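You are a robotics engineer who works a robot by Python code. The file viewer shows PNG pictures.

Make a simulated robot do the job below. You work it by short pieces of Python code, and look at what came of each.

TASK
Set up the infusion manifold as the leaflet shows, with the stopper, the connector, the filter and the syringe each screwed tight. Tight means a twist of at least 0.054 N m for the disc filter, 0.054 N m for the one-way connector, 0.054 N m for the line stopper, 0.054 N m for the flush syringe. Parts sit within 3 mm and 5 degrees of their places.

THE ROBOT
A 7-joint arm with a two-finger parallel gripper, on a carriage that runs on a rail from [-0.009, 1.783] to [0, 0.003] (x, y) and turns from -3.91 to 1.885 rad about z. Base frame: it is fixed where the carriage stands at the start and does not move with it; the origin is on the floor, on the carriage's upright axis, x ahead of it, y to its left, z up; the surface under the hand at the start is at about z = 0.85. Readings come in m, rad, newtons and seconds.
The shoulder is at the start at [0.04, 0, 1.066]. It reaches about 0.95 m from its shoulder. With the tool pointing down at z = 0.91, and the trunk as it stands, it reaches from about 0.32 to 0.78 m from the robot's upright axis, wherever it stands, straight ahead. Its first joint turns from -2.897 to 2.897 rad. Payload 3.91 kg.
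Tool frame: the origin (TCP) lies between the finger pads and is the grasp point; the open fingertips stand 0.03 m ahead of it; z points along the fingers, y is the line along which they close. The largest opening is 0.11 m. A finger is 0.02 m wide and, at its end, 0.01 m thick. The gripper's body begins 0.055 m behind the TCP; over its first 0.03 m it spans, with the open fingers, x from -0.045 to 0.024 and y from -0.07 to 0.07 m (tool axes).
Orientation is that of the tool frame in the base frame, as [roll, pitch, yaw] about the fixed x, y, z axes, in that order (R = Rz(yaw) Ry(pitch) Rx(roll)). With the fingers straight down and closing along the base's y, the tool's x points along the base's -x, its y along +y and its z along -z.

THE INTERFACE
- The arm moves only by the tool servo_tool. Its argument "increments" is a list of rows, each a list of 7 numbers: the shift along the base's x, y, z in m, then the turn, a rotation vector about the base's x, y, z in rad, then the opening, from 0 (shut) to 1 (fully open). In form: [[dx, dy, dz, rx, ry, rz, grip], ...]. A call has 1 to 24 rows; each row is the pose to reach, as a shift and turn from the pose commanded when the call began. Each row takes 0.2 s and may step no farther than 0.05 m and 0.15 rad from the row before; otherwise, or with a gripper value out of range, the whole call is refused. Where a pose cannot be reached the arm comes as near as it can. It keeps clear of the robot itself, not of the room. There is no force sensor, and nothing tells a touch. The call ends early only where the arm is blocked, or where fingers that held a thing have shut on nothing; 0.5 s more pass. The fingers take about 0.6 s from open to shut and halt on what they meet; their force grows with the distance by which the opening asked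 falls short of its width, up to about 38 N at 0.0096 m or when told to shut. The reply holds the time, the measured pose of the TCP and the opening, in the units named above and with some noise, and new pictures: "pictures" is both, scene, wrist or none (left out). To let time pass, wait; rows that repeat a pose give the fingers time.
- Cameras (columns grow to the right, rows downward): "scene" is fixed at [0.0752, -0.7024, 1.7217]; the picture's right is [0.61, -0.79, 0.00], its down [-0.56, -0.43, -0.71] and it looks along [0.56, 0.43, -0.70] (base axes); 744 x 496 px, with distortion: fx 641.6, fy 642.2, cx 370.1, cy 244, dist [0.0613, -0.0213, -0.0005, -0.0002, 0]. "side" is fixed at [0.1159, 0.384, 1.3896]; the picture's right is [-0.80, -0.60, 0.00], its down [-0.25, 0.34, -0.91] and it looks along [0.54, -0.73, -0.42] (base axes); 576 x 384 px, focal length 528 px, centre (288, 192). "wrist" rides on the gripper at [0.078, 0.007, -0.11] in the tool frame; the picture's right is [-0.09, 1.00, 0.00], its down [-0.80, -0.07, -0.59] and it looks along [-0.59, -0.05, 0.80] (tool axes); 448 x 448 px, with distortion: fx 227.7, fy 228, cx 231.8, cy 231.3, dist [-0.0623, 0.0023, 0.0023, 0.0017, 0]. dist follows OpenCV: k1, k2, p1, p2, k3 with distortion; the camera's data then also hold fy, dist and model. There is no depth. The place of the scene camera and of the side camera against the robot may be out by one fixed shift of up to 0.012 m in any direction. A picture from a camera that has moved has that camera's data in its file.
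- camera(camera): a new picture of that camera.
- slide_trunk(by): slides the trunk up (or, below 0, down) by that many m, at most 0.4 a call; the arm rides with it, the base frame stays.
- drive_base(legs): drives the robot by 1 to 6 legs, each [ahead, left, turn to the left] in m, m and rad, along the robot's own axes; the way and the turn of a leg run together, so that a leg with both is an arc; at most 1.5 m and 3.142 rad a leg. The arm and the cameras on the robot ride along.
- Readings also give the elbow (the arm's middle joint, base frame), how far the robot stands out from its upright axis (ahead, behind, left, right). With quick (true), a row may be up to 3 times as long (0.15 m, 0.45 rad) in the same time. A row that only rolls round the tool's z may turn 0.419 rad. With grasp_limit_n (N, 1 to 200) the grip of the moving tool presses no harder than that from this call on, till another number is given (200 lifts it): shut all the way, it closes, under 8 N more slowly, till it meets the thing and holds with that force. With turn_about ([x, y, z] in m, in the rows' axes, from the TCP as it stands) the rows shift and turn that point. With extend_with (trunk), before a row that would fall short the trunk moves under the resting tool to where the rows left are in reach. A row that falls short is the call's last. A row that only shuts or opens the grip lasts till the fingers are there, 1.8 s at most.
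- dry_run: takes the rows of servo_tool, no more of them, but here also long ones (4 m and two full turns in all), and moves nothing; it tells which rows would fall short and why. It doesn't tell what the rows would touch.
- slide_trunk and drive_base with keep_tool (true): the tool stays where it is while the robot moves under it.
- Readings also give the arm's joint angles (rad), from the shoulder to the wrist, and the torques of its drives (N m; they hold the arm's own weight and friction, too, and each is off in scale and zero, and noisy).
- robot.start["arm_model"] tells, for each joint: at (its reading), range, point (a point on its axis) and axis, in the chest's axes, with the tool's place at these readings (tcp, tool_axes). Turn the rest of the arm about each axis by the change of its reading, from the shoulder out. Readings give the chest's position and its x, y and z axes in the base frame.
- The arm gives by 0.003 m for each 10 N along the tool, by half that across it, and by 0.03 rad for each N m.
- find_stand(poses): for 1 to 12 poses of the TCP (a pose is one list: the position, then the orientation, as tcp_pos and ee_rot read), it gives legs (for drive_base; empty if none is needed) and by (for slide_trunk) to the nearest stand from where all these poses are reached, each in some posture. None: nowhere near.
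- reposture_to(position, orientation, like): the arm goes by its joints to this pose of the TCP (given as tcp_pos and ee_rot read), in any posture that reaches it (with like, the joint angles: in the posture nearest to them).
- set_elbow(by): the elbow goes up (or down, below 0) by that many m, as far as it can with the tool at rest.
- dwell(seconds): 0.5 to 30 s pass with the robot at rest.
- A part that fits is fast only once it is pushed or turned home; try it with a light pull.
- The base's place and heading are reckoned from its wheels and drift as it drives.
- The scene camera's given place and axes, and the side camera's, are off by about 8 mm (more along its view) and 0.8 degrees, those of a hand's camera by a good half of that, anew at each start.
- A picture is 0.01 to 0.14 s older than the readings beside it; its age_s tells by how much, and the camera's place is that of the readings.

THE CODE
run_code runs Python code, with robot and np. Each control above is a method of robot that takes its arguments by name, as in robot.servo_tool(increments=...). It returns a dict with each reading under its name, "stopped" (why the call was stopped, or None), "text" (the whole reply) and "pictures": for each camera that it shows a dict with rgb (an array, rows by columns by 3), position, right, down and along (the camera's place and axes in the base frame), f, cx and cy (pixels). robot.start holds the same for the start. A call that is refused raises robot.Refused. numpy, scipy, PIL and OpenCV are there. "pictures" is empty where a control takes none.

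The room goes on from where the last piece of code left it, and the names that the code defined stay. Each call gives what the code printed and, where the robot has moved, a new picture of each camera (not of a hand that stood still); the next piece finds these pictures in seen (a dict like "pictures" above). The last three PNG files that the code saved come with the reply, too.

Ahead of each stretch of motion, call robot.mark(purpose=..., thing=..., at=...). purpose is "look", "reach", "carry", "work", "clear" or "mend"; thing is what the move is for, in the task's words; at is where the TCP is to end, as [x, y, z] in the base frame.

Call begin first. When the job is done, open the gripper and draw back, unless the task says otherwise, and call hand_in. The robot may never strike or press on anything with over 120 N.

Request:
begin()

```text
The code runs in /workdir/runs/start0.
time: 0.0
tcp_pos: [0.4872, -0.0542, 1.1971]
ee_rot: [3.14, -0.001, 3.14]
opening: 0.1099
joint angles: [0.021, 0.145, -0.115, 1.625, 0.017, 1.372, -0.136]
joint torques: [0.85, -13.45, -0.75, -8.58, 0.13, 0.0, -0.11]
elbow: [0.1335, -0.0056, 1.4354]
trunk travel left (down, up): [-0.511, 0.079]
robot x, y, heading: [-0.0011, 0.0032, 0.002]
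stands out: [0.534, 0.209, 1.994, 0.209]
chest position: [-0.0005, 0.0001, 1.0657]
chest axes: [[1.0, 0.0, 0.0], [0.0, 1.0, 0.0], [0.0, 0.0, 1.0]]
at 0 s; pictures: scene, wrist, side
```

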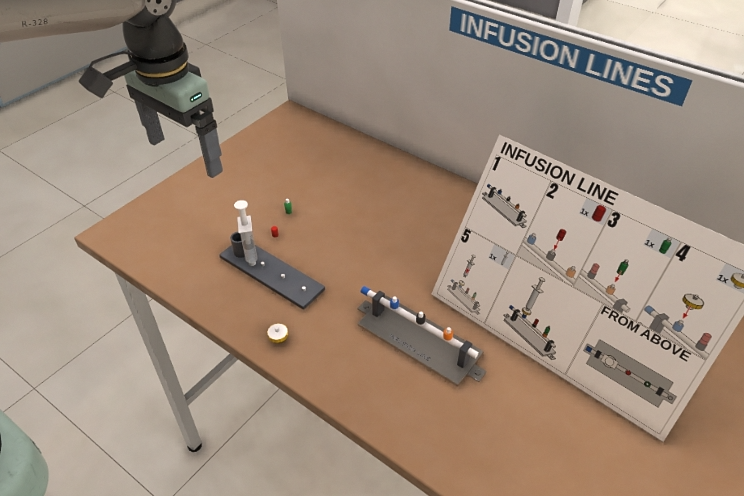

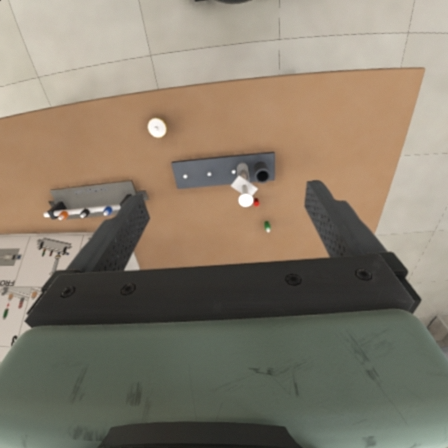

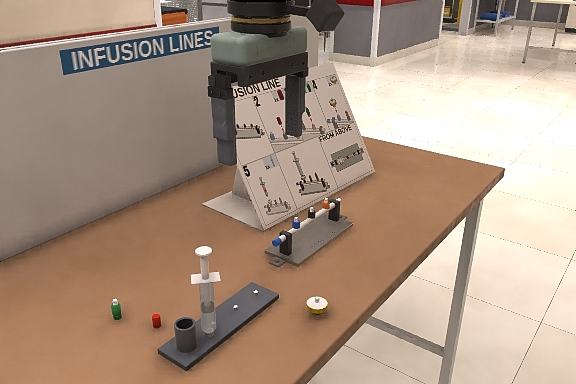

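```python
from PIL import Image
import cv2
S=robot.start
print(S.keys())
for k,v in S.items():
    if k not in('pictures',): print(k,v)
for c,p in S['pictures'].items():
    print(c,{k:v for k,v in p.items() if k!='rgb'})
def crop(img,box,s,name):
    im=Image.fromarray(np.asarray(img).astype(np.uint8)).crop(box)
    im=im.resize((im.width*s,im.height*s),Image.BICUBIC); im.save(name)
sc=S['pictures']['scene']['rgb']
crop(sc,(420,120,744,450),4,'a.png')
crop(sc,(200,180,500,400),4,'b.png')
```

```text
dict_keys(['stopped', 'text', 'time', 'tcp_pos', 'ee_rot', 'opening', 'joint angles', 'joint torques', 'elbow', 'trunk travel left (down, up)', 'robot x, y, heading', 'stands out', 'chest position', 'chest axes', 'pictures', 'arm_model'])
stopped None
text time: 0.0
tcp_pos: [0.4872, -0.0542, 1.1971]
ee_rot: [3.14, -0.001, 3.14]
opening: 0.1099
joint angles: [0.021, 0.145, -0.115, 1.625, 0.017, 1.372, -0.136]
joint torques: [0.85, -13.45, -0.75, -8.58, 0.13, 0.0, -0.11]
elbow: [0.1335, -0.0056, 1.4354]
trunk travel left (down, up): [-0.511, 0.079]
robot x, y, heading: [-0.0011, 0.0032, 0.002]
stands out: [0.534, 0.209, 1.994, 0.209]
chest position: [-0.0005, 0.0001, 1.0657]
chest axes: [[1.0, 0.0, 0.0], [0.0, 1.0, 0.0], [0.0, 0.0, 1.0]]
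time 0.0
tcp_pos [0.4872, -0.0542, 1.1971]
ee_rot [3.14, -0.001, 3.14]
opening 0.1099
joint angles [0.021, 0.145, -0.115, 1.625, 0.017, 1.372, -0.136]
joint torques [0.85, -13.45, -0.75, -8.58, 0.13, 0.0, -0.11]
elbow [0.1335, -0.0056, 1.4354]
trunk travel left (down, up) [-0.511, 0.079]
robot x, y, heading [-0.0011, 0.0032, 0.002]
stands out [0.534, 0.209, 1.994, 0.209]
chest position [-0.0005, 0.0001, 1.0657]
chest axes [[1.0, 0.0, 0.0], [0.0, 1.0, 0.0], [0.0, 0.0, 1.0]]
arm_model {'at': [0.02007, 0.14521, -0.11484, 1.6249, 0.01693, 1.37235, -0.13701], 'range': [[-2.86234, 2.86234], [-1.46608, 2.05949], [-2.56563, 2.56563], [0.03491, 2.56563], [-2.86234, 2.86234], [-2.00713, 2.00713], [-3.00197, 3.00197]], 'point': [[0.04, 0.0, -0.16], [0.04, 0.0, 0.0], [0.0565, -0.0003, 0.1128], [0.132, -0.0062, 0.3706], [0.2514, -0.022, 0.3849], [0.4891, -0.0548, 0.3367], [0.4891, -0.0548, 0.2667]], 'axis': [[0.0, 0.0, -1.0], [0.0201, 0.9998, 0.0], [0.1447, -0.0029, 0.9895], [0.1333, 0.9909, -0.0166], [0.9712, -0.134, -0.1971], [0.1367, 0.9906, 0.0], [0.0, 0.0, -1.0]], 'slides': [False, False, False, False, False, False, False], 'tcp': [0.4891, -0.0548, 0.1317], 'tool_axes': [[-1.0, 0.0001, 0.0], [0.0001, 1.0, 0.0], [0.0, 0.0, -1.0]]}
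scene {'position': array([ 0.0752, -0.7024,  1.7217]), 'right': array([ 0.6104, -0.7921,  0.    ]), 'down': array([-0.5583, -0.4303, -0.7094]), 'along': array([ 0.5619,  0.433 , -0.7049]), 'f': 641.6, 'cx': 370.1, 'cy': 244.0, 'fy': 642.2, 'dist': array([ 0.0613, -0.0213, -0.0005, -0.0002,  0.    ]), 'model': 'radial', 'age_s': 0.099}
wrist {'position': array([ 0.4126, -0.0464,  1.3074]), 'right': array([8.89e-02, 9.96e-01, 7.00e-04]), 'down': array([ 0.8013, -0.0719,  0.594 ]), 'along': array([ 0.5917, -0.0523, -0.8045]), 'f': 227.7, 'cx': 231.8, 'cy': 231.3, 'fy': 228.0, 'dist': array([-0.0623,  0.0023,  0.0023,  0.0017,  0.    ]), 'model': 'radial', 'age_s': 0.049}
side {'position': array([0.1159, 0.384 , 1.3896]), 'right': array([-0.8002, -0.5997,  0.    ]), 'down': array([-0.2529,  0.3375, -0.9067]), 'along': array([ 0.5438, -0.7256, -0.4217]), 'f': 527.5, 'cx': 288.0, 'cy': 192.0, 'age_s': 0.071}
at 0 s; pictures: a.png, b.png
```

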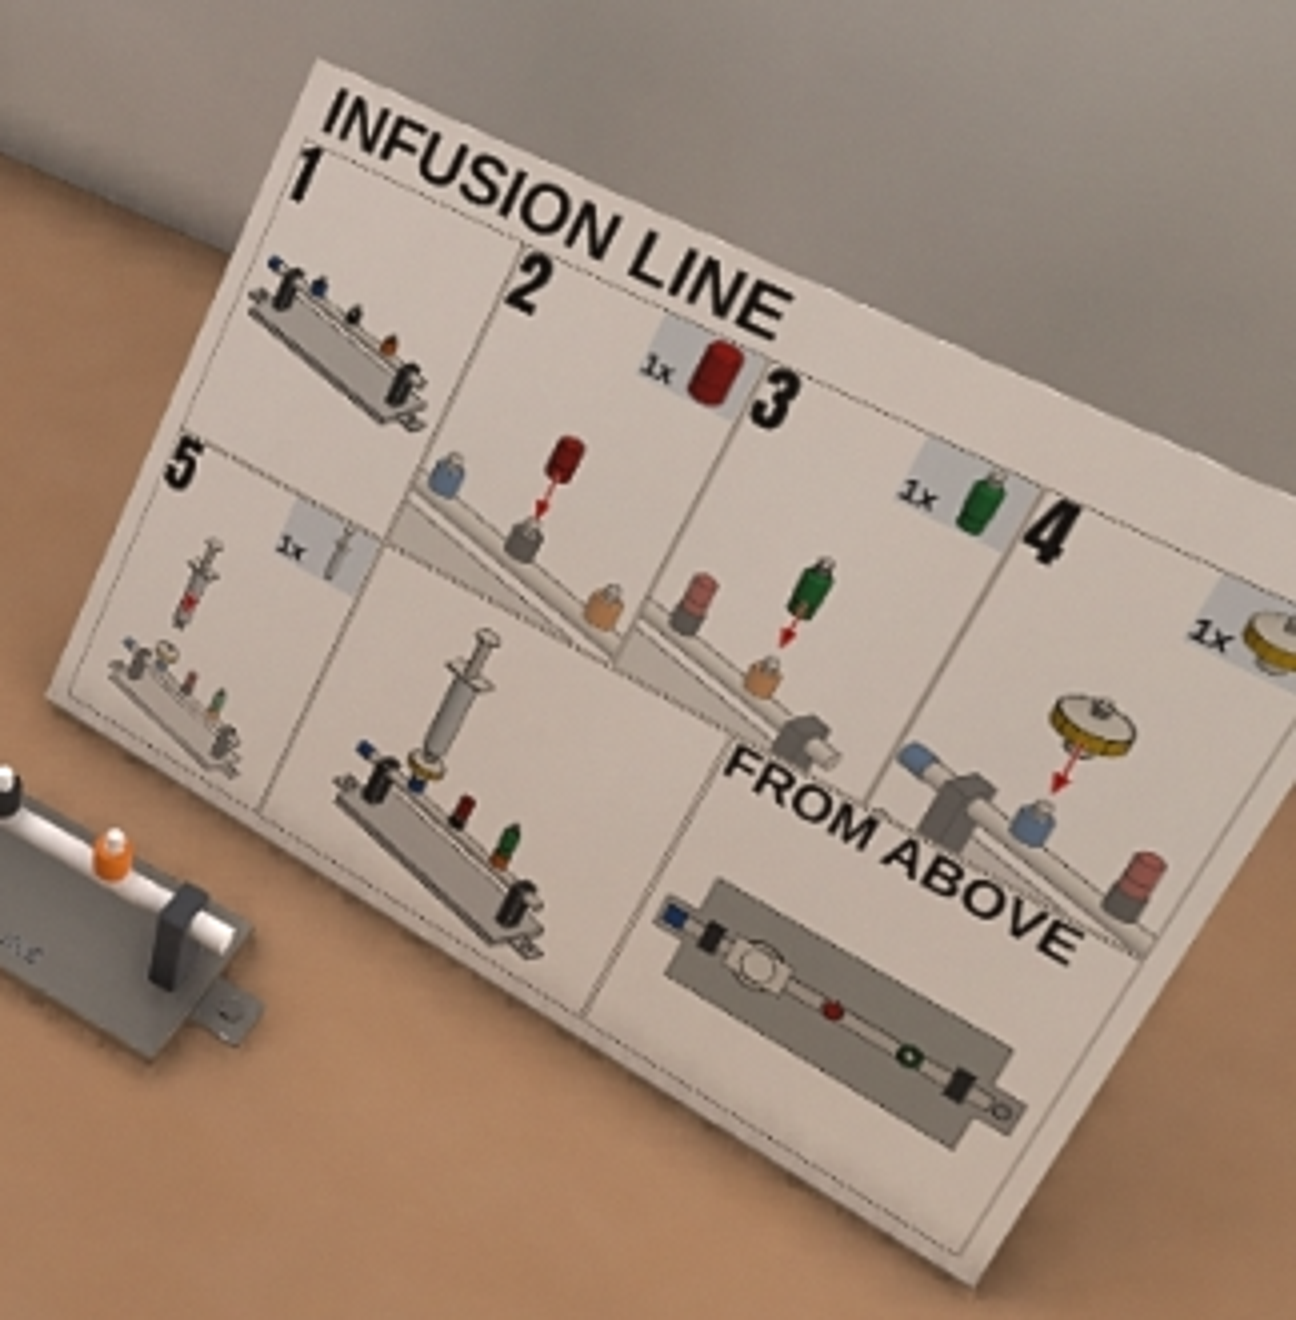

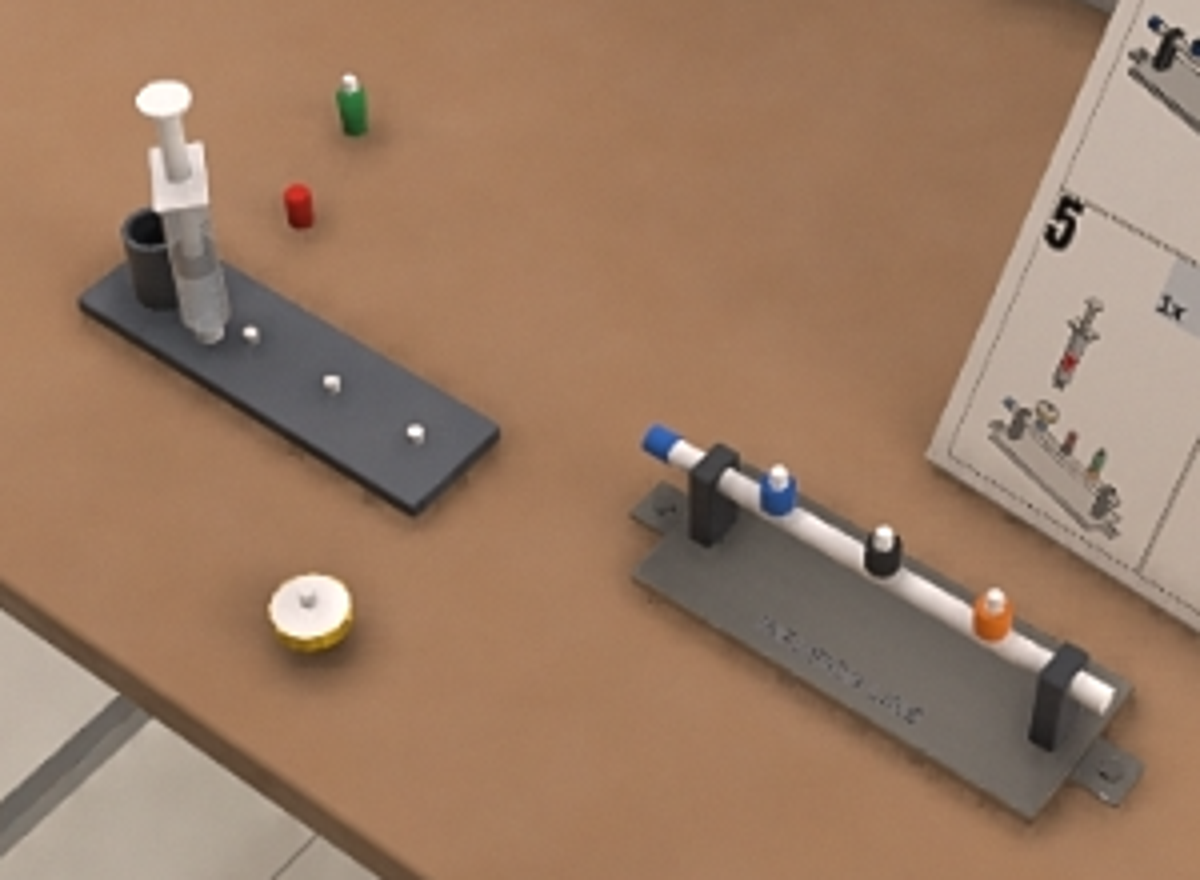

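```python
def avg(cam,n=6):
    ps=[robot.camera(camera=cam)['pictures'][cam] for _ in range(n)]
    p=dict(ps[-1]); p['rgb']=np.mean([q['rgb'].astype(float) for q in ps],0)
    for k in ('position','right','down','along'): p[k]=np.mean([q[k] for q in ps],0)
    return p
P0={c:avg(c,8) for c in ('scene','side','wrist')}
crop(P0['side']['rgb'],(95,235,295,380),6,'a.png')
crop(P0['side']['rgb'],(240,180,380,330),8,'b.png')
crop(P0['wrist']['rgb'],(30,100,300,250),5,'c.png')
print(robot.camera(camera='side')['text'])
```

```text
taken
at 0 s; pictures: a.png, b.png, c.png
```

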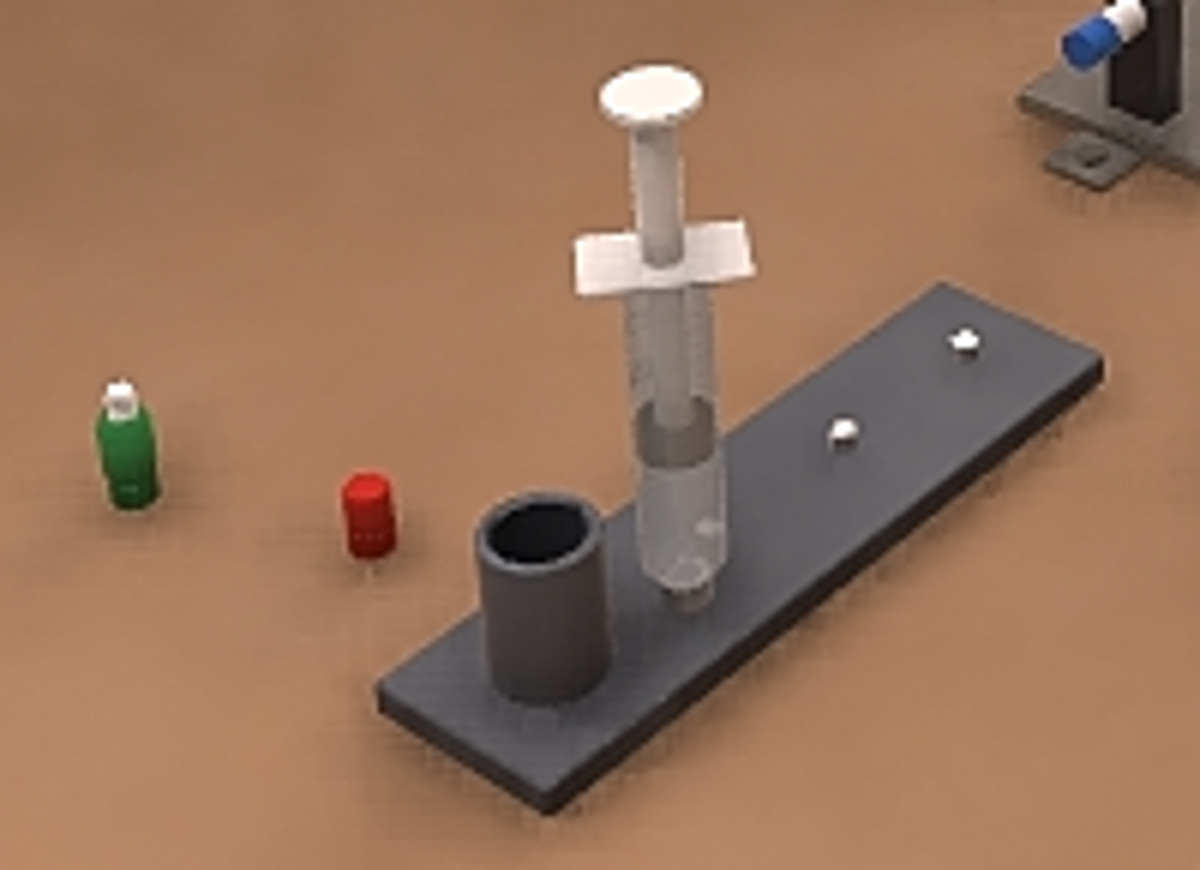

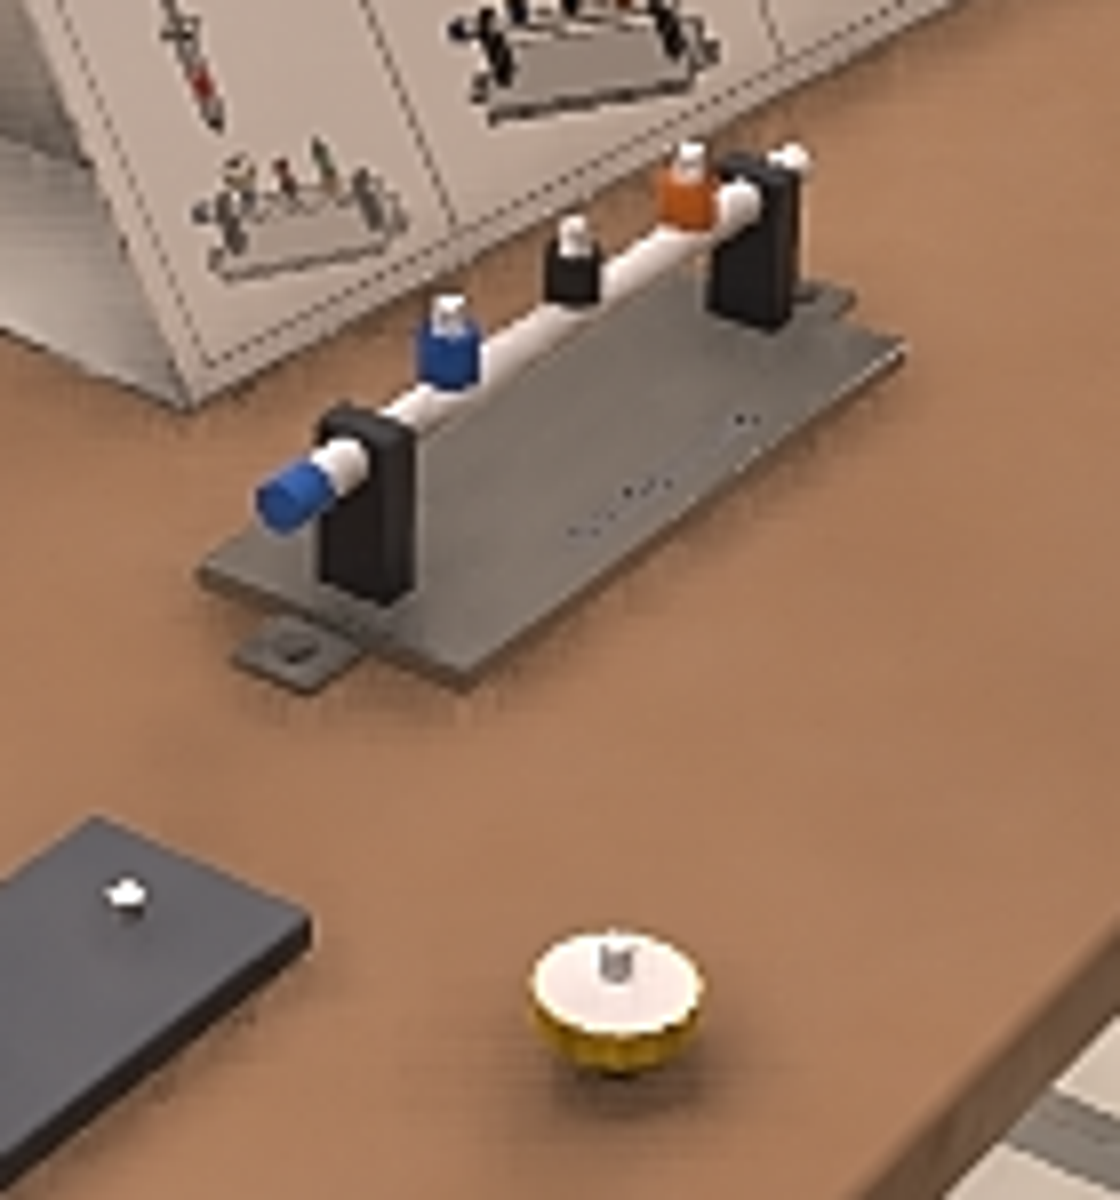

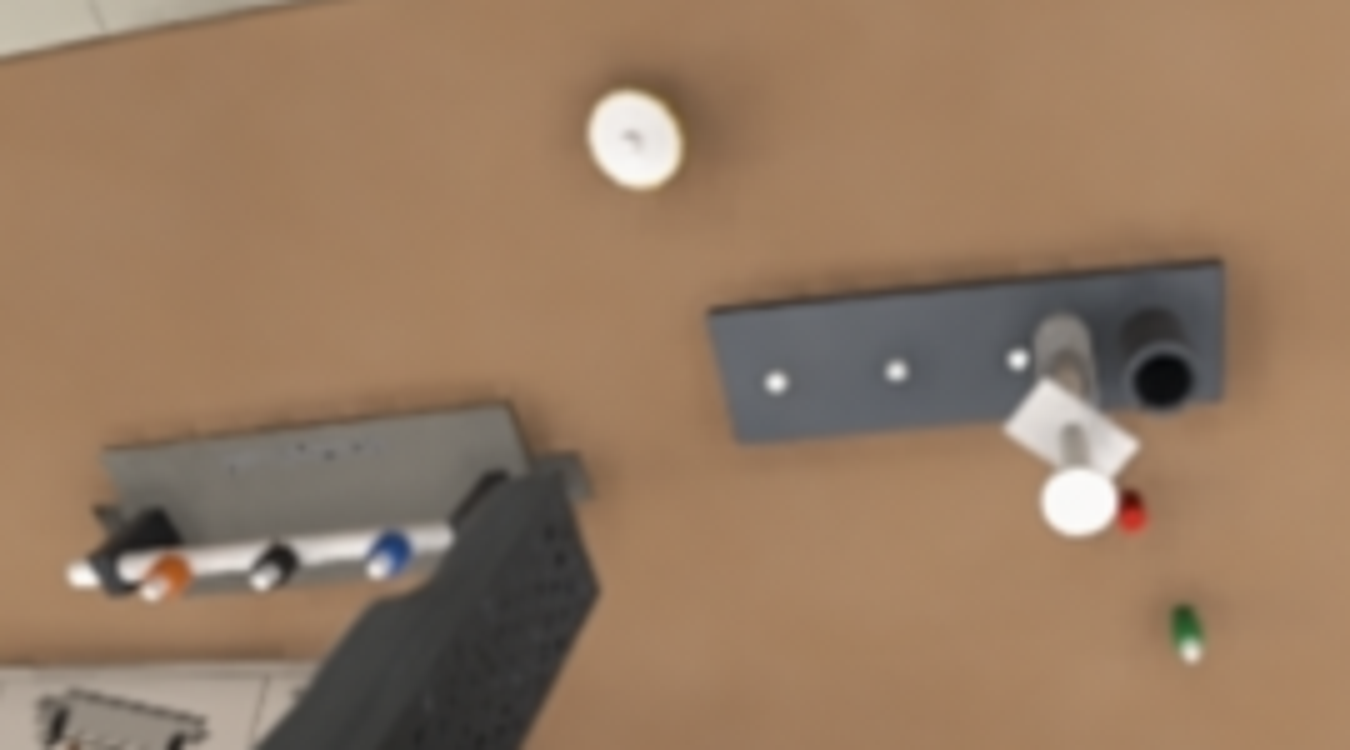

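```python
from scipy.spatial.transform import Rotation as Rot
from scipy.optimize import least_squares
np.set_printoptions(precision=4,suppress=True,linewidth=150)
def camRT(p):
    R=np.array([p['right'],p['down'],p['along']]).T
    U,_,Vt=np.linalg.svd(R); return U@Vt,np.array(p['position'],float)
INTR={c:(P0[c]['f'],P0[c].get('fy',P0[c]['f']),P0[c]['cx'],P0[c]['cy'],np.array(P0[c].get('dist',np.zeros(5)),float)) for c in P0}
def proj_c(c,Xc):
    fx,fy,cx,cy,d=INTR[c]; Xc=np.asarray(Xc)
    x=Xc[...,0]/Xc[...,2]; y=Xc[...,1]/Xc[...,2]; r2=x*x+y*y
    k=1+d[0]*r2+d[1]*r2**2+d[4]*r2**3
    xd=x*k+2*d[2]*x*y+d[3]*(r2+2*x*x); yd=y*k+d[2]*(r2+2*y*y)+2*d[3]*x*y
    return np.stack([fx*xd+cx,fy*yd+cy],-1)
def ray_c(c,uv):
    fx,fy,cx,cy,d=INTR[c]
    K=np.array([[fx,0,cx],[0,fy,cy],[0,0,1]])
    q=cv2.undistortPointsIter(np.array([[uv]],float),K,d,None,None,(3,50,1e-10))[0,0]
    v=np.array([q[0],q[1],1]); return v/np.linalg.norm(v)
def tri(rays):
    A=np.zeros((3,3));b=np.zeros(3)
    for o,v in rays:
        M=np.eye(3)-np.outer(v,v);A+=M;b+=M@o
    X=np.linalg.solve(A,b)
    return X,[np.linalg.norm((np.eye(3)-np.outer(v,v))@(X-o)) for o,v in rays]
def cv(x0,y0,s,d): return {k:(x0+v[0]/s,y0+v[1]/s) for k,v in d.items()}
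O={}
O['scene']=cv(200,180,4,dict(syr=(164,98),green=(350,80),red=(298,193),p1=(250,332),p2=(331,381),p3=(415,431),filt=(308,592),blue=(779,471),black=(884,532),orange=(995,594),rA=(80,300),rB=(415,507),rC=(499,428),mA=(633,573),mB=(1030,812)))
O['side']={**cv(95,235,6,dict(syr=(651,93),green=(119,388),red=(367,487),p2=(843,428),p3=(963,339),rD=(378,686),rA=(549,792),rB=(1103,355),rC=(942,282))),**cv(240,180,8,dict(blue=(450,302),black=(573,222),orange=(690,149),filt=(617,940),mA=(462,674),mB=(906,345)))}
O['wrist']=cv(30,100,5,dict(filt=(634,143),p3=(777,383),p2=(897,371),p1=(1018,359),syr=(1079,502),red=(1132,518),green=(1191,652),blue=(378,568),black=(262,580),orange=(152,591),rA=(1224,265),rB=(709,315),rC=(735,444),rD=(1223,401),mA=(506,403),mB=(102,450)))
for k in O['wrist']:
    rays=[]
    for c in O:
        if k in O[c]:
            R,t=camRT(P0[c]); rays.append((t,R@ray_c(c,O[c][k])))
    X,e=tri(rays); print(k,X,np.array(e))
```

```text
filt [ 0.4895 -0.1879  0.8888] [0.0041 0.002  0.0042]
p3 [ 0.5887 -0.1571  0.8759] [0.0036 0.0005 0.0035]
p2 [ 0.5881 -0.1078  0.8762] [0.0034 0.0003 0.0034]
p1 [ 0.5875 -0.0587  0.8765] [0.0034 0.0034]
syr [ 0.5783 -0.0411  1.014 ] [0.0032 0.0004 0.0035]
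red [ 0.6646 -0.0151  0.8789] [0.004  0.0011 0.005 ]
green [0.7291 0.0089 0.8935] [0.0035 0.0025 0.0058]
blue [ 0.6284 -0.3224  0.9294] [0.0044 0.0022 0.0048]
black [ 0.6287 -0.3738  0.9295] [0.004  0.0021 0.0045]
orange [ 0.6289 -0.4251  0.9295] [0.0045 0.0025 0.0046]
rA [0.5595 0.0239 0.868 ] [0.0035 0.0004 0.0032]
rB [ 0.5602 -0.1811  0.869 ] [0.0041 0.0015 0.0038]
rC [ 0.6166 -0.1815  0.8696] [0.0033 0.0001 0.0034]
rD [0.6137 0.0254 0.8698] [0.0017 0.0017]
mA [ 0.5901 -0.2765  0.8666] [0.0045 0.001  0.0042]
mB [ 0.5905 -0.4706  0.8672] [0.006  0.0031 0.005 ]
at 0 s; pictures: none, as the robot has not moved
```

```python
from PIL import ImageDraw
def zoom(img,box,s,name=None,pts=None,gamma=1.0,grid=10,lines=None):
    a=np.clip(np.asarray(img,float)/255,0,1)**gamma*255
    im=Image.fromarray(a.astype(np.uint8)).crop(box)
    im=im.resize((im.width*s,im.height*s),Image.BICUBIC)
    d=ImageDraw.Draw(im)
    if grid:
        for x in range(-(-box[0]//grid)*grid,box[2],grid):
            d.line([((x-box[0])*s,0),((x-box[0])*s,6)],fill=(0,255,255)); d.text(((x-box[0])*s+2,6),str(x),fill=(0,255,255))
        for y in range(-(-box[1]//grid)*grid,box[3],grid):
            d.line([(0,(y-box[1])*s),(6,(y-box[1])*s)],fill=(0,255,255)); d.text((8,(y-box[1])*s-4),str(y),fill=(0,255,255))
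    if pts is not None:
        for u,v in pts:
            x=(u-box[0])*s;y=(v-box[1])*s
            d.line([(x-4,y),(x+4,y)],fill=(255,0,255));d.line([(x,y-4),(x,y+4)],fill=(255,0,255))
    if lines is not None:
        for L in lines:
            d.line([((u-box[0])*s,(v-box[1])*s) for u,v in L],fill=(0,255,255))
    if name: im.save(name)
    return im
def hcat(ims,name):
    W=sum(i.width for i in ims)+4*(len(ims)-1);H=max(i.height for i in ims)
    o=Image.new('RGB',(W,H));x=0
    for i in ims:o.paste(i,(x,0));x+=i.width+4
    o.save(name)
def pose(r): return Rot.from_euler('xyz',r['ee_rot']).as_matrix(),np.array(r['tcp_pos'],float)
Rt0,tt0=pose(S)
F=np.array([[sx*0.01,sy*(0.055+o),0.03] for sy in(-1,1) for sx in(-1,1) for o in(0,0.01)])
def pj(p,c,X):
    R,t=camRT(p); return proj_c(c,(np.asarray(X)-t)@R)
Fw=F@Rt0.T+tt0
hcat([zoom(P0['wrist']['rgb'],(90,175,170,275),8,pts=pj(P0['wrist'],'wrist',Fw),gamma=.55),zoom(P0['wrist']['rgb'],(290,165,370,265),8,pts=pj(P0['wrist'],'wrist',Fw),gamma=.55)],'a.png')
zoom(P0['side']['rgb'],(195,20,330,180),7,'b.png',pts=pj(P0['side'],'side',Fw),gamma=.6)
zoom(P0['scene']['rgb'],(70,40,240,190),7,'c.png',pts=pj(P0['scene'],'scene',Fw),gamma=.6)
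Rw,tw=camRT(P0['wrist']); print(Rt0.T@Rw,Rt0.T@(tw-tt0))
for i in range(4):
    r=robot.camera(camera='wrist'); print(r.keys(), r['pictures']['wrist']['position'],r['pictures']['wrist']['right'])
```

```text
[[-0.0873 -0.8008 -0.5926]
 [ 0.9962 -0.0697 -0.0526]
 [ 0.0008 -0.5949  0.8038]] [ 0.0747  0.0079 -0.1102]
dict_keys(['stopped', 'text', 'taken', 'pictures']) [ 0.4126 -0.0464  1.3074] [0.0889 0.996  0.0007]
dict_keys(['stopped', 'text', 'taken', 'pictures']) [ 0.4126 -0.0464  1.3074] [0.0889 0.996  0.0007]
dict_keys(['stopped', 'text', 'taken', 'pictures']) [ 0.4126 -0.0464  1.3074] [0.0889 0.996  0.0007]
dict_keys(['stopped', 'text', 'taken', 'pictures']) [ 0.4126 -0.0464  1.3074] [0.0889 0.996  0.0007]
at 0 s; pictures: a.png, b.png, c.png
```

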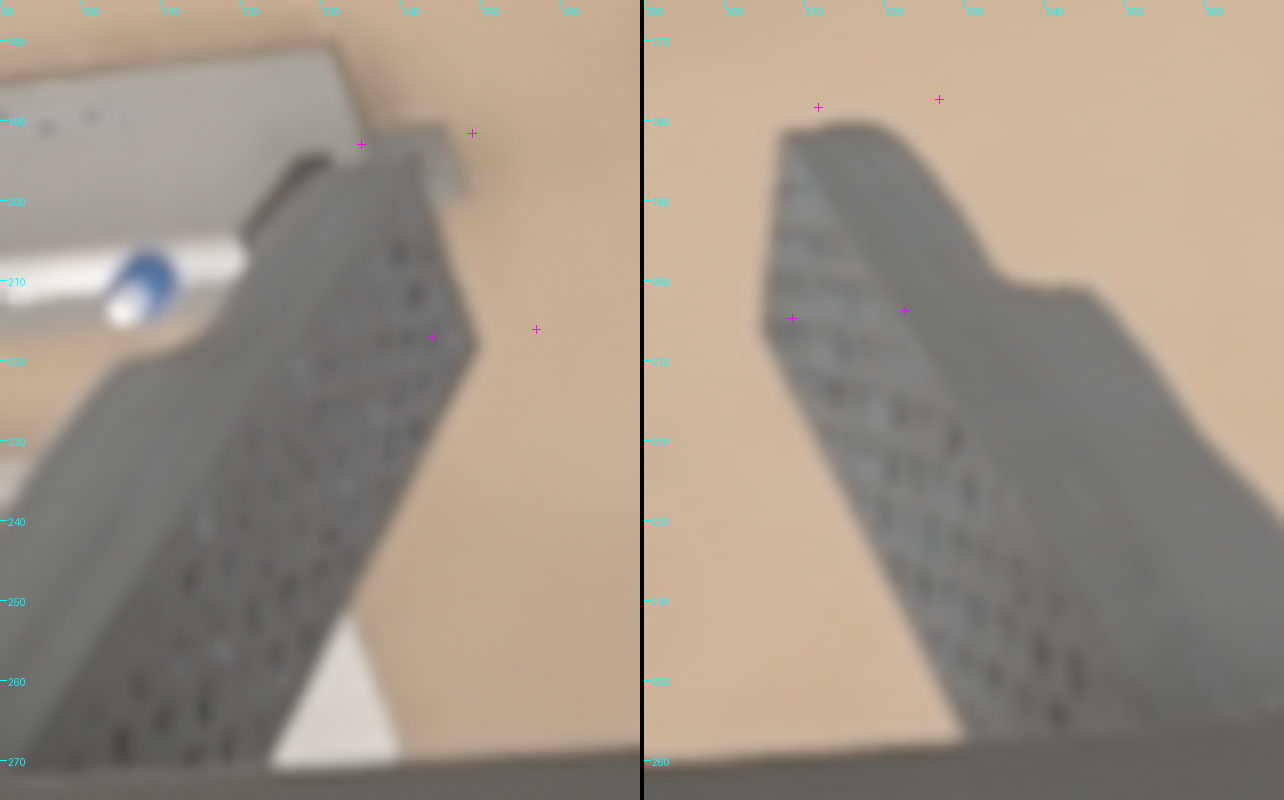

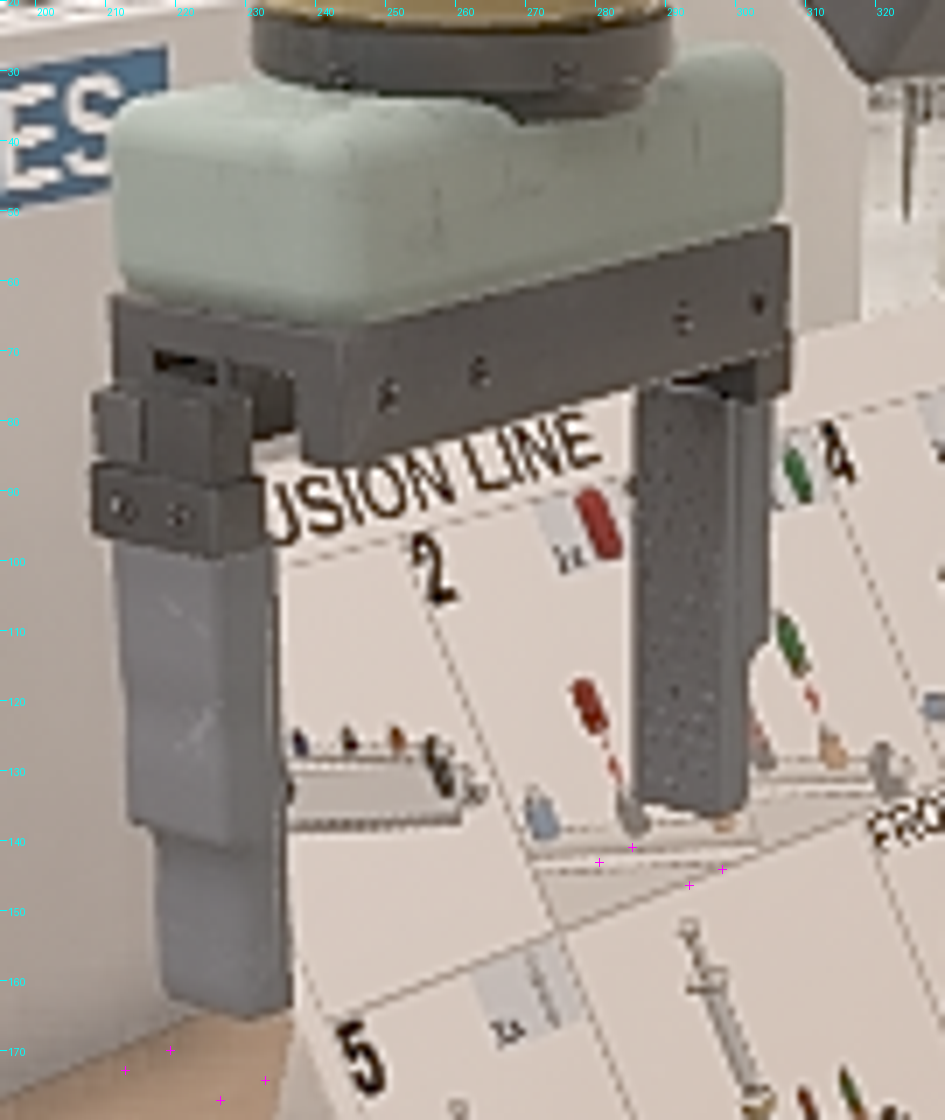

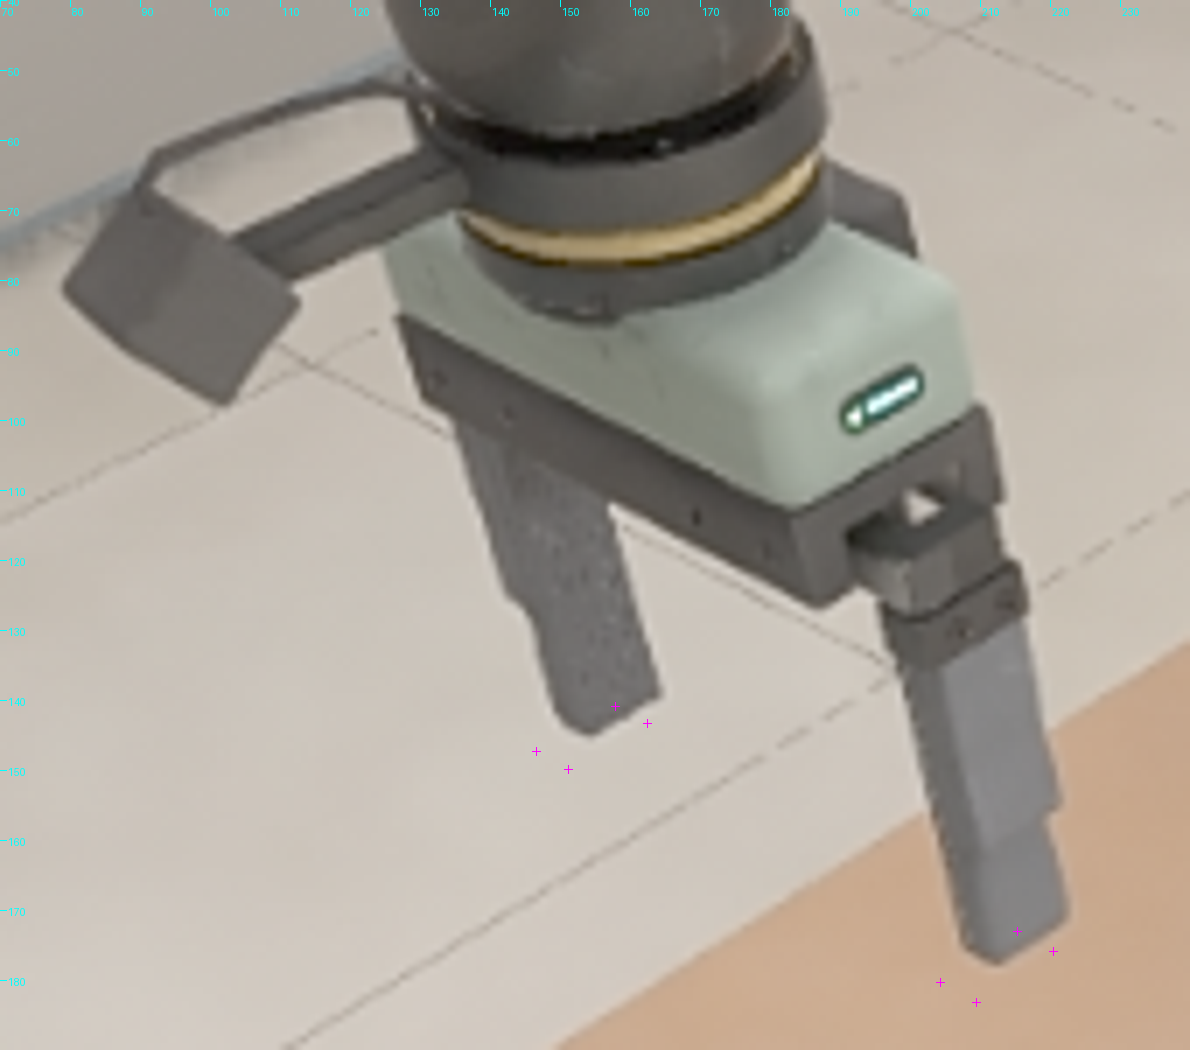

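```python
r=robot.dry_run(increments=[[0.1,0,-0.1,0,0,0,1]]); print(r)
for i in range(4):
    r=robot.dwell(seconds=0.5)
    print(r['time'],r['tcp_pos'],r['ee_rot'],r['opening'],r['joint angles'],r['joint torques'],r['chest position'],r['robot x, y, heading'])
    p=robot.camera(camera='wrist')['pictures']['wrist']; print('   ',p['position'],p['right'],p['along'])
```

```text
{'stopped': None, 'text': 'every row is in reach', 'every row is in reach': '', 'pictures': {}}
0.5 [0.4872, -0.0542, 1.1971] [3.14, -0.001, 3.14] 0.1099 [0.019, 0.145, -0.115, 1.625, 0.017, 1.372, -0.138] [0.77, -13.62, -0.5, -8.69, 0.1, 0.02, -0.12] [-0.0005, 0.0001, 1.0657] [-0.0011, 0.0032, 0.002]
    [ 0.4126 -0.0464  1.3074] [0.0888 0.996  0.0008] [ 0.5918 -0.0522 -0.8045]
1.0 [0.4872, -0.0542, 1.1971] [3.14, -0.001, 3.14] 0.1099 [0.021, 0.145, -0.115, 1.625, 0.017, 1.372, -0.136] [0.57, -13.46, -0.84, -8.53, 0.12, 0.05, -0.14] [-0.0005, 0.0001, 1.0657] [-0.0011, 0.0032, 0.002]
    [ 0.4126 -0.0464  1.3074] [0.0889 0.996  0.0007] [ 0.5917 -0.0522 -0.8045]
1.5 [0.4872, -0.0542, 1.1971] [3.14, -0.001, 3.14] 0.1099 [0.019, 0.145, -0.115, 1.625, 0.017, 1.372, -0.136] [0.59, -13.59, -0.75, -8.41, 0.08, 0.01, -0.13] [-0.0005, 0.0001, 1.0657] [-0.0011, 0.0032, 0.002]
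    [ 0.4126 -0.0464  1.3074] [0.0889 0.996  0.0007] [ 0.5917 -0.0523 -0.8045]
2.0 [0.4872, -0.0542, 1.1971] [3.14, -0.001, 3.14] 0.1099 [0.021, 0.145, -0.115, 1.625, 0.017, 1.372, -0.136] [0.66, -13.5, -0.72, -8.6, 0.11, -0.01, -0.13] [-0.0005, 0.0001, 1.0657] [-0.0011, 0.0032, 0.002]
    [ 0.4126 -0.0464  1.3074] [0.0889 0.996  0.0007] [ 0.5917 -0.0523 -0.8045]
at 2 s; pictures: scene, wrist, side
```

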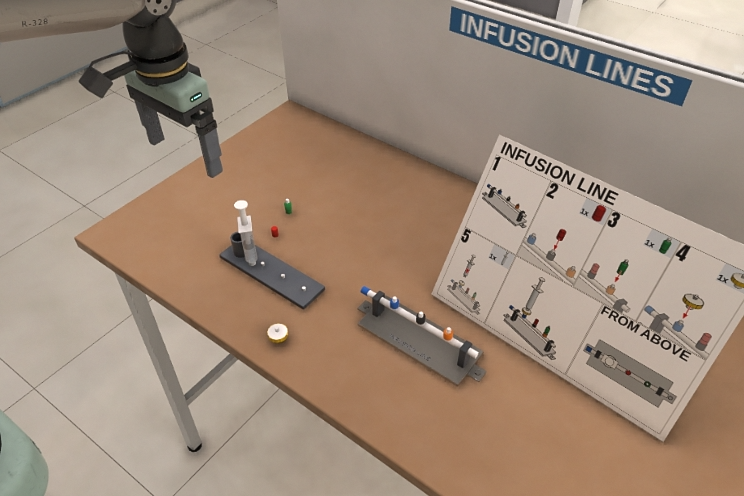

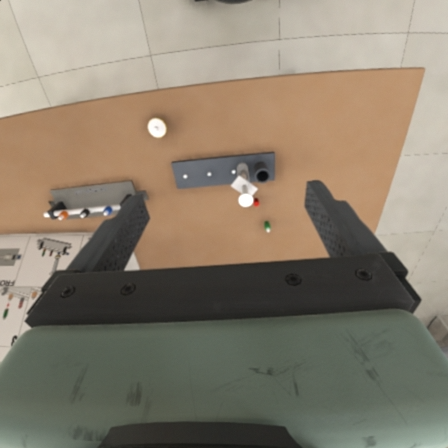

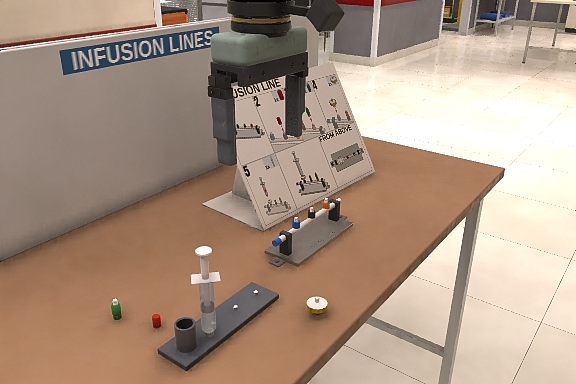

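```python
CAM0={c:camRT(P0[c]) for c in ('scene','side')}
CAM0['wrist']=(Rt0.T@Rw,Rt0.T@(tw-tt0))
POSES={0:(Rt0,tt0)}
OBS=[]  # cam, pose id, name or tool point, uv, sigma
for c in O:
    for k,uv in O[c].items(): OBS.append((c,0,k,np.array(uv),0.5 if k[0] not in 'rm' or k=='red' else 0.7))
def T(c,i,p,uv,s=0.5): OBS.append((c,i,np.array(p,float),np.array(uv,float),s))
T('wrist',0,[.01,-.055,.03],(141.7,194.0),.7);T('wrist',0,[-.01,-.055,.03],(150.0,218.2));T('wrist',0,[.01,.055,.03],(307.0,181.3));T('wrist',0,[-.01,.055,.03],(304.5,206.3))
T('side',0,[-.01,-.055,.03],(285.7,134.3));T('side',0,[.01,-.055,.03],(298.3,136.6),1);T('side',0,[.01,.055,.03],(236.9,163.5))
T('scene',0,[-.01,.055,.03],(164.6,139.2));T('scene',0,[.01,.055,.03],(154,145.4));T('scene',0,[.01,-.055,.03],(207.3,175.3));T('scene',0,[-.01,-.065,.03],(223,171.3),.8)
CAMS=['scene','side','wrist']
LM={}
CAL={c:CAM0[c] for c in CAMS}
def camw(c,ps,cal=None):
    R,t=(cal or CAL)[c]
    if c=='wrist': return ps[0]@R,ps[0]@t+ps[1]
    return R,t
EXTRA=[]
def BA(verbose=True,psig=(0.0003,0.001)):
    global CAL,LM,DP
    names=sorted({o[2] for o in OBS if isinstance(o[2],str)})
    pid=sorted(POSES)
    X0=[]
    for n in names:
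        if n in LM: X0.append(LM[n]); continue
        rays=[]
        for c,i,k,uv,s in OBS:
            if isinstance(k,str) and k==n:
                R,t=camw(c,POSES[i]); rays.append((t,R@ray_c(c,uv)))
        X0.append(tri(rays)[0])
    x0=np.r_[np.zeros(18+6*len(pid)),np.ravel(X0)]
    def unpack(x):
        cal={c:(CAM0[c][0]@Rot.from_rotvec(x[6*j:6*j+3]).as_matrix(),CAM0[c][1]+x[6*j+3:6*j+6]) for j,c in enumerate(CAMS)}
        d=x[18:18+6*len(pid)].reshape(-1,6)
        ps={i:(Rot.from_rotvec(d[j,:3]).as_matrix()@POSES[i][0],POSES[i][1]+d[j,3:]) for j,i in enumerate(pid)}
        return cal,ps,dict(zip(names,x[18+6*len(pid):].reshape(-1,3))),d
    def res(x):
        cal,ps,L,d=unpack(x); out=[]
        for c,i,k,uv,s in OBS:
            X=L[k] if isinstance(k,str) else ps[i][0]@k+ps[i][1]
            R,t=camw(c,ps[i],cal); out.append((proj_c(c,(X-t)@R)-uv)/s)
        out.append(x[:18]/np.array([.012]*3+[.01]*3+[.012]*3+[.01]*3+[.007]*3+[.004]*3))
        out.append((d/np.array([psig[1]]*3+[psig[0]]*3)).ravel())
        for f in EXTRA: out.append(np.atleast_1d(f(L)))
        return np.concatenate(out)
    so=least_squares(res,x0,x_scale=0.001,loss='soft_l1',f_scale=2)
    CAL,ps,LM,d=unpack(so.x); DP=ps
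    C=np.linalg.inv(so.jac.T@so.jac); sd=np.sqrt(np.diag(C))
    if verbose:
        print('cost',so.cost,'n',len(so.fun)-len(x0))
        for j,c in enumerate(CAMS): print(c,so.x[6*j:6*j+6],'sd',sd[6*j:6*j+6])
        for j,n in enumerate(names): print(n,LM[n],sd[18+6*len(pid)+3*j:][:3]*1000)
        for j,o in enumerate(OBS):
            e=so.fun[2*j:2*j+2]
            if np.abs(e).max()>2: print('  big',o[0],o[1],o[2],e*o[4])
EXTRA.append(lambda L:np.array([L['blue'][2]-L['black'][2],L['orange'][2]-L['black'][2],L['p1'][2]-L['p2'][2],L['p3'][2]-L['p2'][2],L['rA'][2]-L['rB'][2],L['rC'][2]-L['rB'][2],L['rD'][2]-L['rB'][2],L['mA'][2]-L['mB'][2]])/0.0003)
EXTRA.append(lambda L:(L['blue']+L['orange']-2*L['black'])/0.0003)
BA()
```

```text
cost 13.154864680043158 n 77
scene [-0.0027 -0.0024  0.0028 -0.0027  0.0009 -0.0047] sd [0.0048 0.0048 0.0034 0.0051 0.0042 0.0058]
side [-0.004  -0.0036 -0.0075  0.0024  0.0017 -0.0095] sd [0.0044 0.0046 0.0044 0.0041 0.0029 0.0035]
wrist [-0.0026  0.005  -0.0017  0.      0.0032  0.0034] sd [0.005  0.0044 0.0028 0.0008 0.0008 0.0006]
black [ 0.6312 -0.3699  0.9179] [2.3193 2.4969 2.839 ]
blue [ 0.6308 -0.3183  0.9179] [2.2822 2.224  2.8349]
filt [ 0.4901 -0.1835  0.8779] [1.6947 1.588  2.7288]
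green [0.7309 0.0157 0.8822] [3.1775 1.8497 3.5751]
mA [ 0.5918 -0.2721  0.8551] [2.383  2.199  3.3917]
mB [ 0.5934 -0.4676  0.8551] [2.6562 3.3456 3.4001]
orange [ 0.6317 -0.4215  0.9179] [2.445  2.8534 2.8556]
p1 [ 0.5886 -0.0526  0.8646] [2.1588 1.5853 3.0502]
p2 [ 0.5892 -0.1024  0.8646] [2.0905 1.511  3.0362]
p3 [ 0.5899 -0.1519  0.8646] [2.1104 1.6261 3.0357]
rA [0.5593 0.0302 0.8575] [2.0442 1.6466 3.1303]
rB [ 0.5613 -0.1763  0.8575] [2.0773 1.7941 3.1226]
rC [ 0.6184 -0.1763  0.8575] [2.441  1.8971 3.1313]
rD [0.6168 0.0311 0.8575] [2.5077 1.8492 3.135 ]
red [ 0.666  -0.0086  0.8674] [2.66   1.6732 3.4337]
syr [ 0.5795 -0.0351  1.0034] [1.457  1.0144 1.8434]
at 2 s; pictures: none, as the robot has not moved
```

```python
def ray(c,uv,ps=None):
    R,t=camw(c,ps); return t,R@ray_c(c,uv)
def onz(c,uv,z,ps=None):
    t,v=ray(c,uv,ps); return t+v*(z-t[2])/v[2]
def pw(c,X,ps=None):
    R,t=camw(c,ps); return proj_c(c,(np.asarray(X)-t)@R)
print('table far corner',onz('scene',(289,100),.85),'near',onz('scene',(76,238),.85),onz('wrist',(424,68),.85,POSES[0]))
print('leaflet bl',tri([ray('scene',(432,294)),ray('side',(263.5,231))]),'br',tri([ray('scene',(664,441)),ray('side',(375,172))]))
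print('leaflet tl',tri([ray('scene',(499.5,134.5)),(onz('scene',(432,294),.85),np.array([.45,0,.89]))]))
print('cam corner',tri([ray('scene',(79,81)),ray('side',(344,13))]))
for uv,uw in [((95+574/6,235+236/6),(30+1141/5,100+445/5))]: pass
fs=[(574,237),(743,220),(756,272),(579,294)]
fw=[(1106,487),(1003,430),(1046,379),(1141,445)]
for a,b in zip(fs,fw): print(tri([ray('side',(95+a[0]/6,235+a[1]/6)),ray('wrist',(30+b[0]/5,100+b[1]/5),POSES[0])]))
RD=np.diag([-1.,1,-1])
def Rpsi(psi): return Rot.from_rotvec([0,0,psi]).as_matrix()@RD
def ease(n,k=3):
    v=np.minimum(1,np.minimum(np.arange(1,n+1),np.arange(n,0,-1))/k); return np.cumsum(v)/v.sum()
s=ease(24)
d=np.array([.666,-.0086,1.06])-tt0
rows=[[*(d*u),0,0,2.8*u,1+(0.36-1)*u] for u in s]
print(np.diff(s).max()*2.8,robot.dry_run(increments=rows)['text'])
print(robot.dry_run(increments=[rows[11],rows[-1],[d[0],d[1],.887-tt0[2],0,0,2.8,.3],[.731-tt0[0],.016-tt0[1],.887-tt0[2],0,0,2.8,.3],[.731-tt0[0],.016-tt0[1],1.0-tt0[2],0,0,2.8,.3],[.631-tt0[0],-.42-tt0[1],1.0-tt0[2],0,0,2.2,.3],[.631-tt0[0],-.42-tt0[1],.95-tt0[2],0,0,2.2,.3],[.631-tt0[0],-.318-tt0[1],1.12-tt0[2],0,0,2.2,.3]])['text'])
```

```text
table far corner [1.033  0.2934 0.85  ] near [0.4295 0.2869 0.85  ] [0.4275 0.2882 0.85  ]
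leaflet bl (array([ 0.7242, -0.3336,  0.8509]), [np.float64(0.00046274338562500334), np.float64(0.00046274338562489275)]) br (array([ 0.6972, -0.7517,  0.8487]), [np.float64(0.0007977437911803962), np.float64(0.0007977437911804564)])
leaflet tl (array([ 0.8633, -0.3397,  1.1164]), [np.float64(0.0074029477063656335), np.float64(0.007402947706365467)])
cam corner (array([ 0.3837, -0.0453,  1.3264]), [np.float64(0.0034011092681732955), np.float64(0.0034011092681732577)])
(array([ 0.5975, -0.0247,  0.9624]), [np.float64(0.00016165583709709422), np.float64(0.00016165583709709284)])
(array([ 0.5753, -0.0576,  0.9587]), [np.float64(0.00015808859827999488), np.float64(0.00015808859827978313)])
(array([ 0.5576, -0.0427,  0.96  ]), [np.float64(0.0005198013717086697), np.float64(0.0005198013717088026)])
(array([ 0.584 , -0.0126,  0.9592]), [np.float64(0.0003217102277363959), np.float64(0.00032171022773633793)])
0.12727272727272745 every row is in reach
every row is in reach
at 2 s; pictures: scene, wrist, side
```

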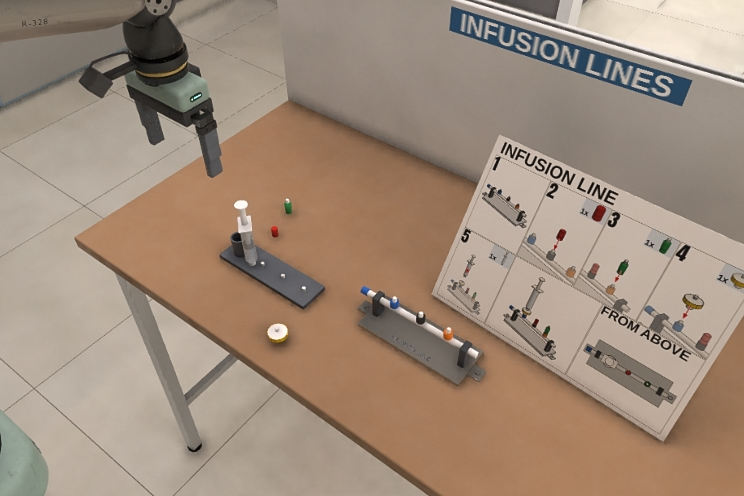

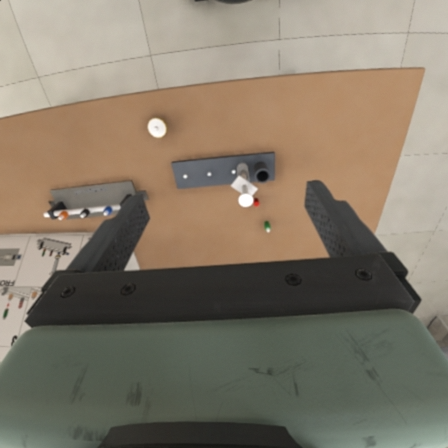

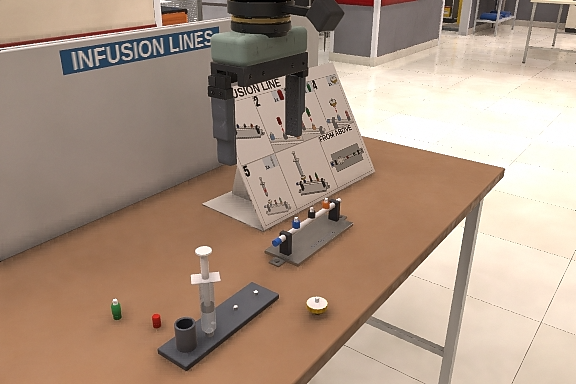

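```python
CMD={'R':Rt0.copy(),'t':tt0.copy(),'g':1.0}
LAST=S
def psi_of(R):
    return np.arctan2(-R[1,0],-R[0,0])
def show(r):
    R,t=pose(r)
    print('t',r['time'],'tcp',t,'psi %.3f'%psi_of(R),'tilt',R[:2,2],'open',r['opening'],'j',r['joint angles'],'tq',r['joint torques'],'stop',r['stopped'])
def send(path,pictures='none',quiet=False,**kw):
    # path: list of (position, rotation vector from the commanded pose, grip)
    global LAST
    rows=[[*map(float,np.array(p)-CMD['t']),*map(float,rv),float(g)] for p,rv,g in path]
    r=robot.servo_tool(increments=rows,**kw)
    CMD['t']=np.array(path[-1][0],float); CMD['R']=Rot.from_rotvec(path[-1][1]).as_matrix()@CMD['R']; CMD['g']=path[-1][2]
    LAST=r
    if not quiet or r['stopped']: show(r)
    if r['stopped']: print(r['text'])
    return r
def line(to,dpsi=0,g=None,n=6,k=3,rv=None,**kw):
    g=CMD['g'] if g is None else g
    rv=np.array([0,0,dpsi]) if rv is None else np.array(rv)
    return send([(CMD['t']+(np.array(to)-CMD['t'])*u,rv*u,CMD['g']+(g-CMD['g'])*u) for u in ease(n,k)],**kw)
PICS={0:P0}; OPEN={0:S['opening']}
def snap(n=6):
    i=max(PICS)+1
    PICS[i]={c:avg(c,n) for c in CAMS}
    Rw,tw=camRT(PICS[i]['wrist']); R=Rw@CAM0['wrist'][0].T; t=tw-R@CAM0['wrist'][1]
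    POSES[i]=(R,t); OPEN[i]=LAST['opening']
    print('snap',i,t,'psi %.4f'%psi_of(R),'tilt',R[:2,2],'vs reading',t-pose(LAST)[1])
    return i
robot.mark(purpose='reach',thing='line stopper',at=[0.666,-0.009,0.886])
line([.666,-.0086,1.05],2.8,0.36,24)
i=snap()
def overview(i,names=None,cam='wrist',half=12,s=10,name='a.png',gamma=0.8):
    ims=[];img=PICS[i][cam]['rgb'];H,W=img.shape[:2]
    for n in (names or LM):
        uv=pw(cam,LM[n],POSES[i])
        if not(half<uv[0]<W-half and half<uv[1]<H-half): continue
        u,v=int(round(uv[0])),int(round(uv[1]))
        im=zoom(img,(u-half,v-half,u+half,v+half),s,pts=[uv],grid=5,gamma=gamma); ImageDraw.Draw(im).text((30,2*half*s-14),'%s %.1f %.1f'%(n,*uv),fill=(255,255,0)); ims.append(im)
    w=2*half*s+4;nc=min(5,len(ims));o=Image.new('RGB',(w*nc,w*(-(-len(ims)//nc))))
    for j,im in enumerate(ims):o.paste(im,(w*(j%nc),w*(j//nc)))
    o.save(name)
overview(i)
```

```text
t 7.3 tcp [ 0.6683 -0.0087  1.0502] psi 2.800 tilt [ 0.0026 -0.0016] open 0.04 j [0.218, 0.724, 0.363, 1.187, -0.251, 1.269, -2.665] tq [0.81, -23.6, 1.52, -8.13, 0.2, 0.05, -0.06] stop None
snap 1 [ 0.6736 -0.0085  1.0498] psi 2.7984 tilt [ 0.0034 -0.004 ] vs reading [ 0.0053  0.0002 -0.0004]
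at 7 s; pictures: scene, wrist, side, a.png
```

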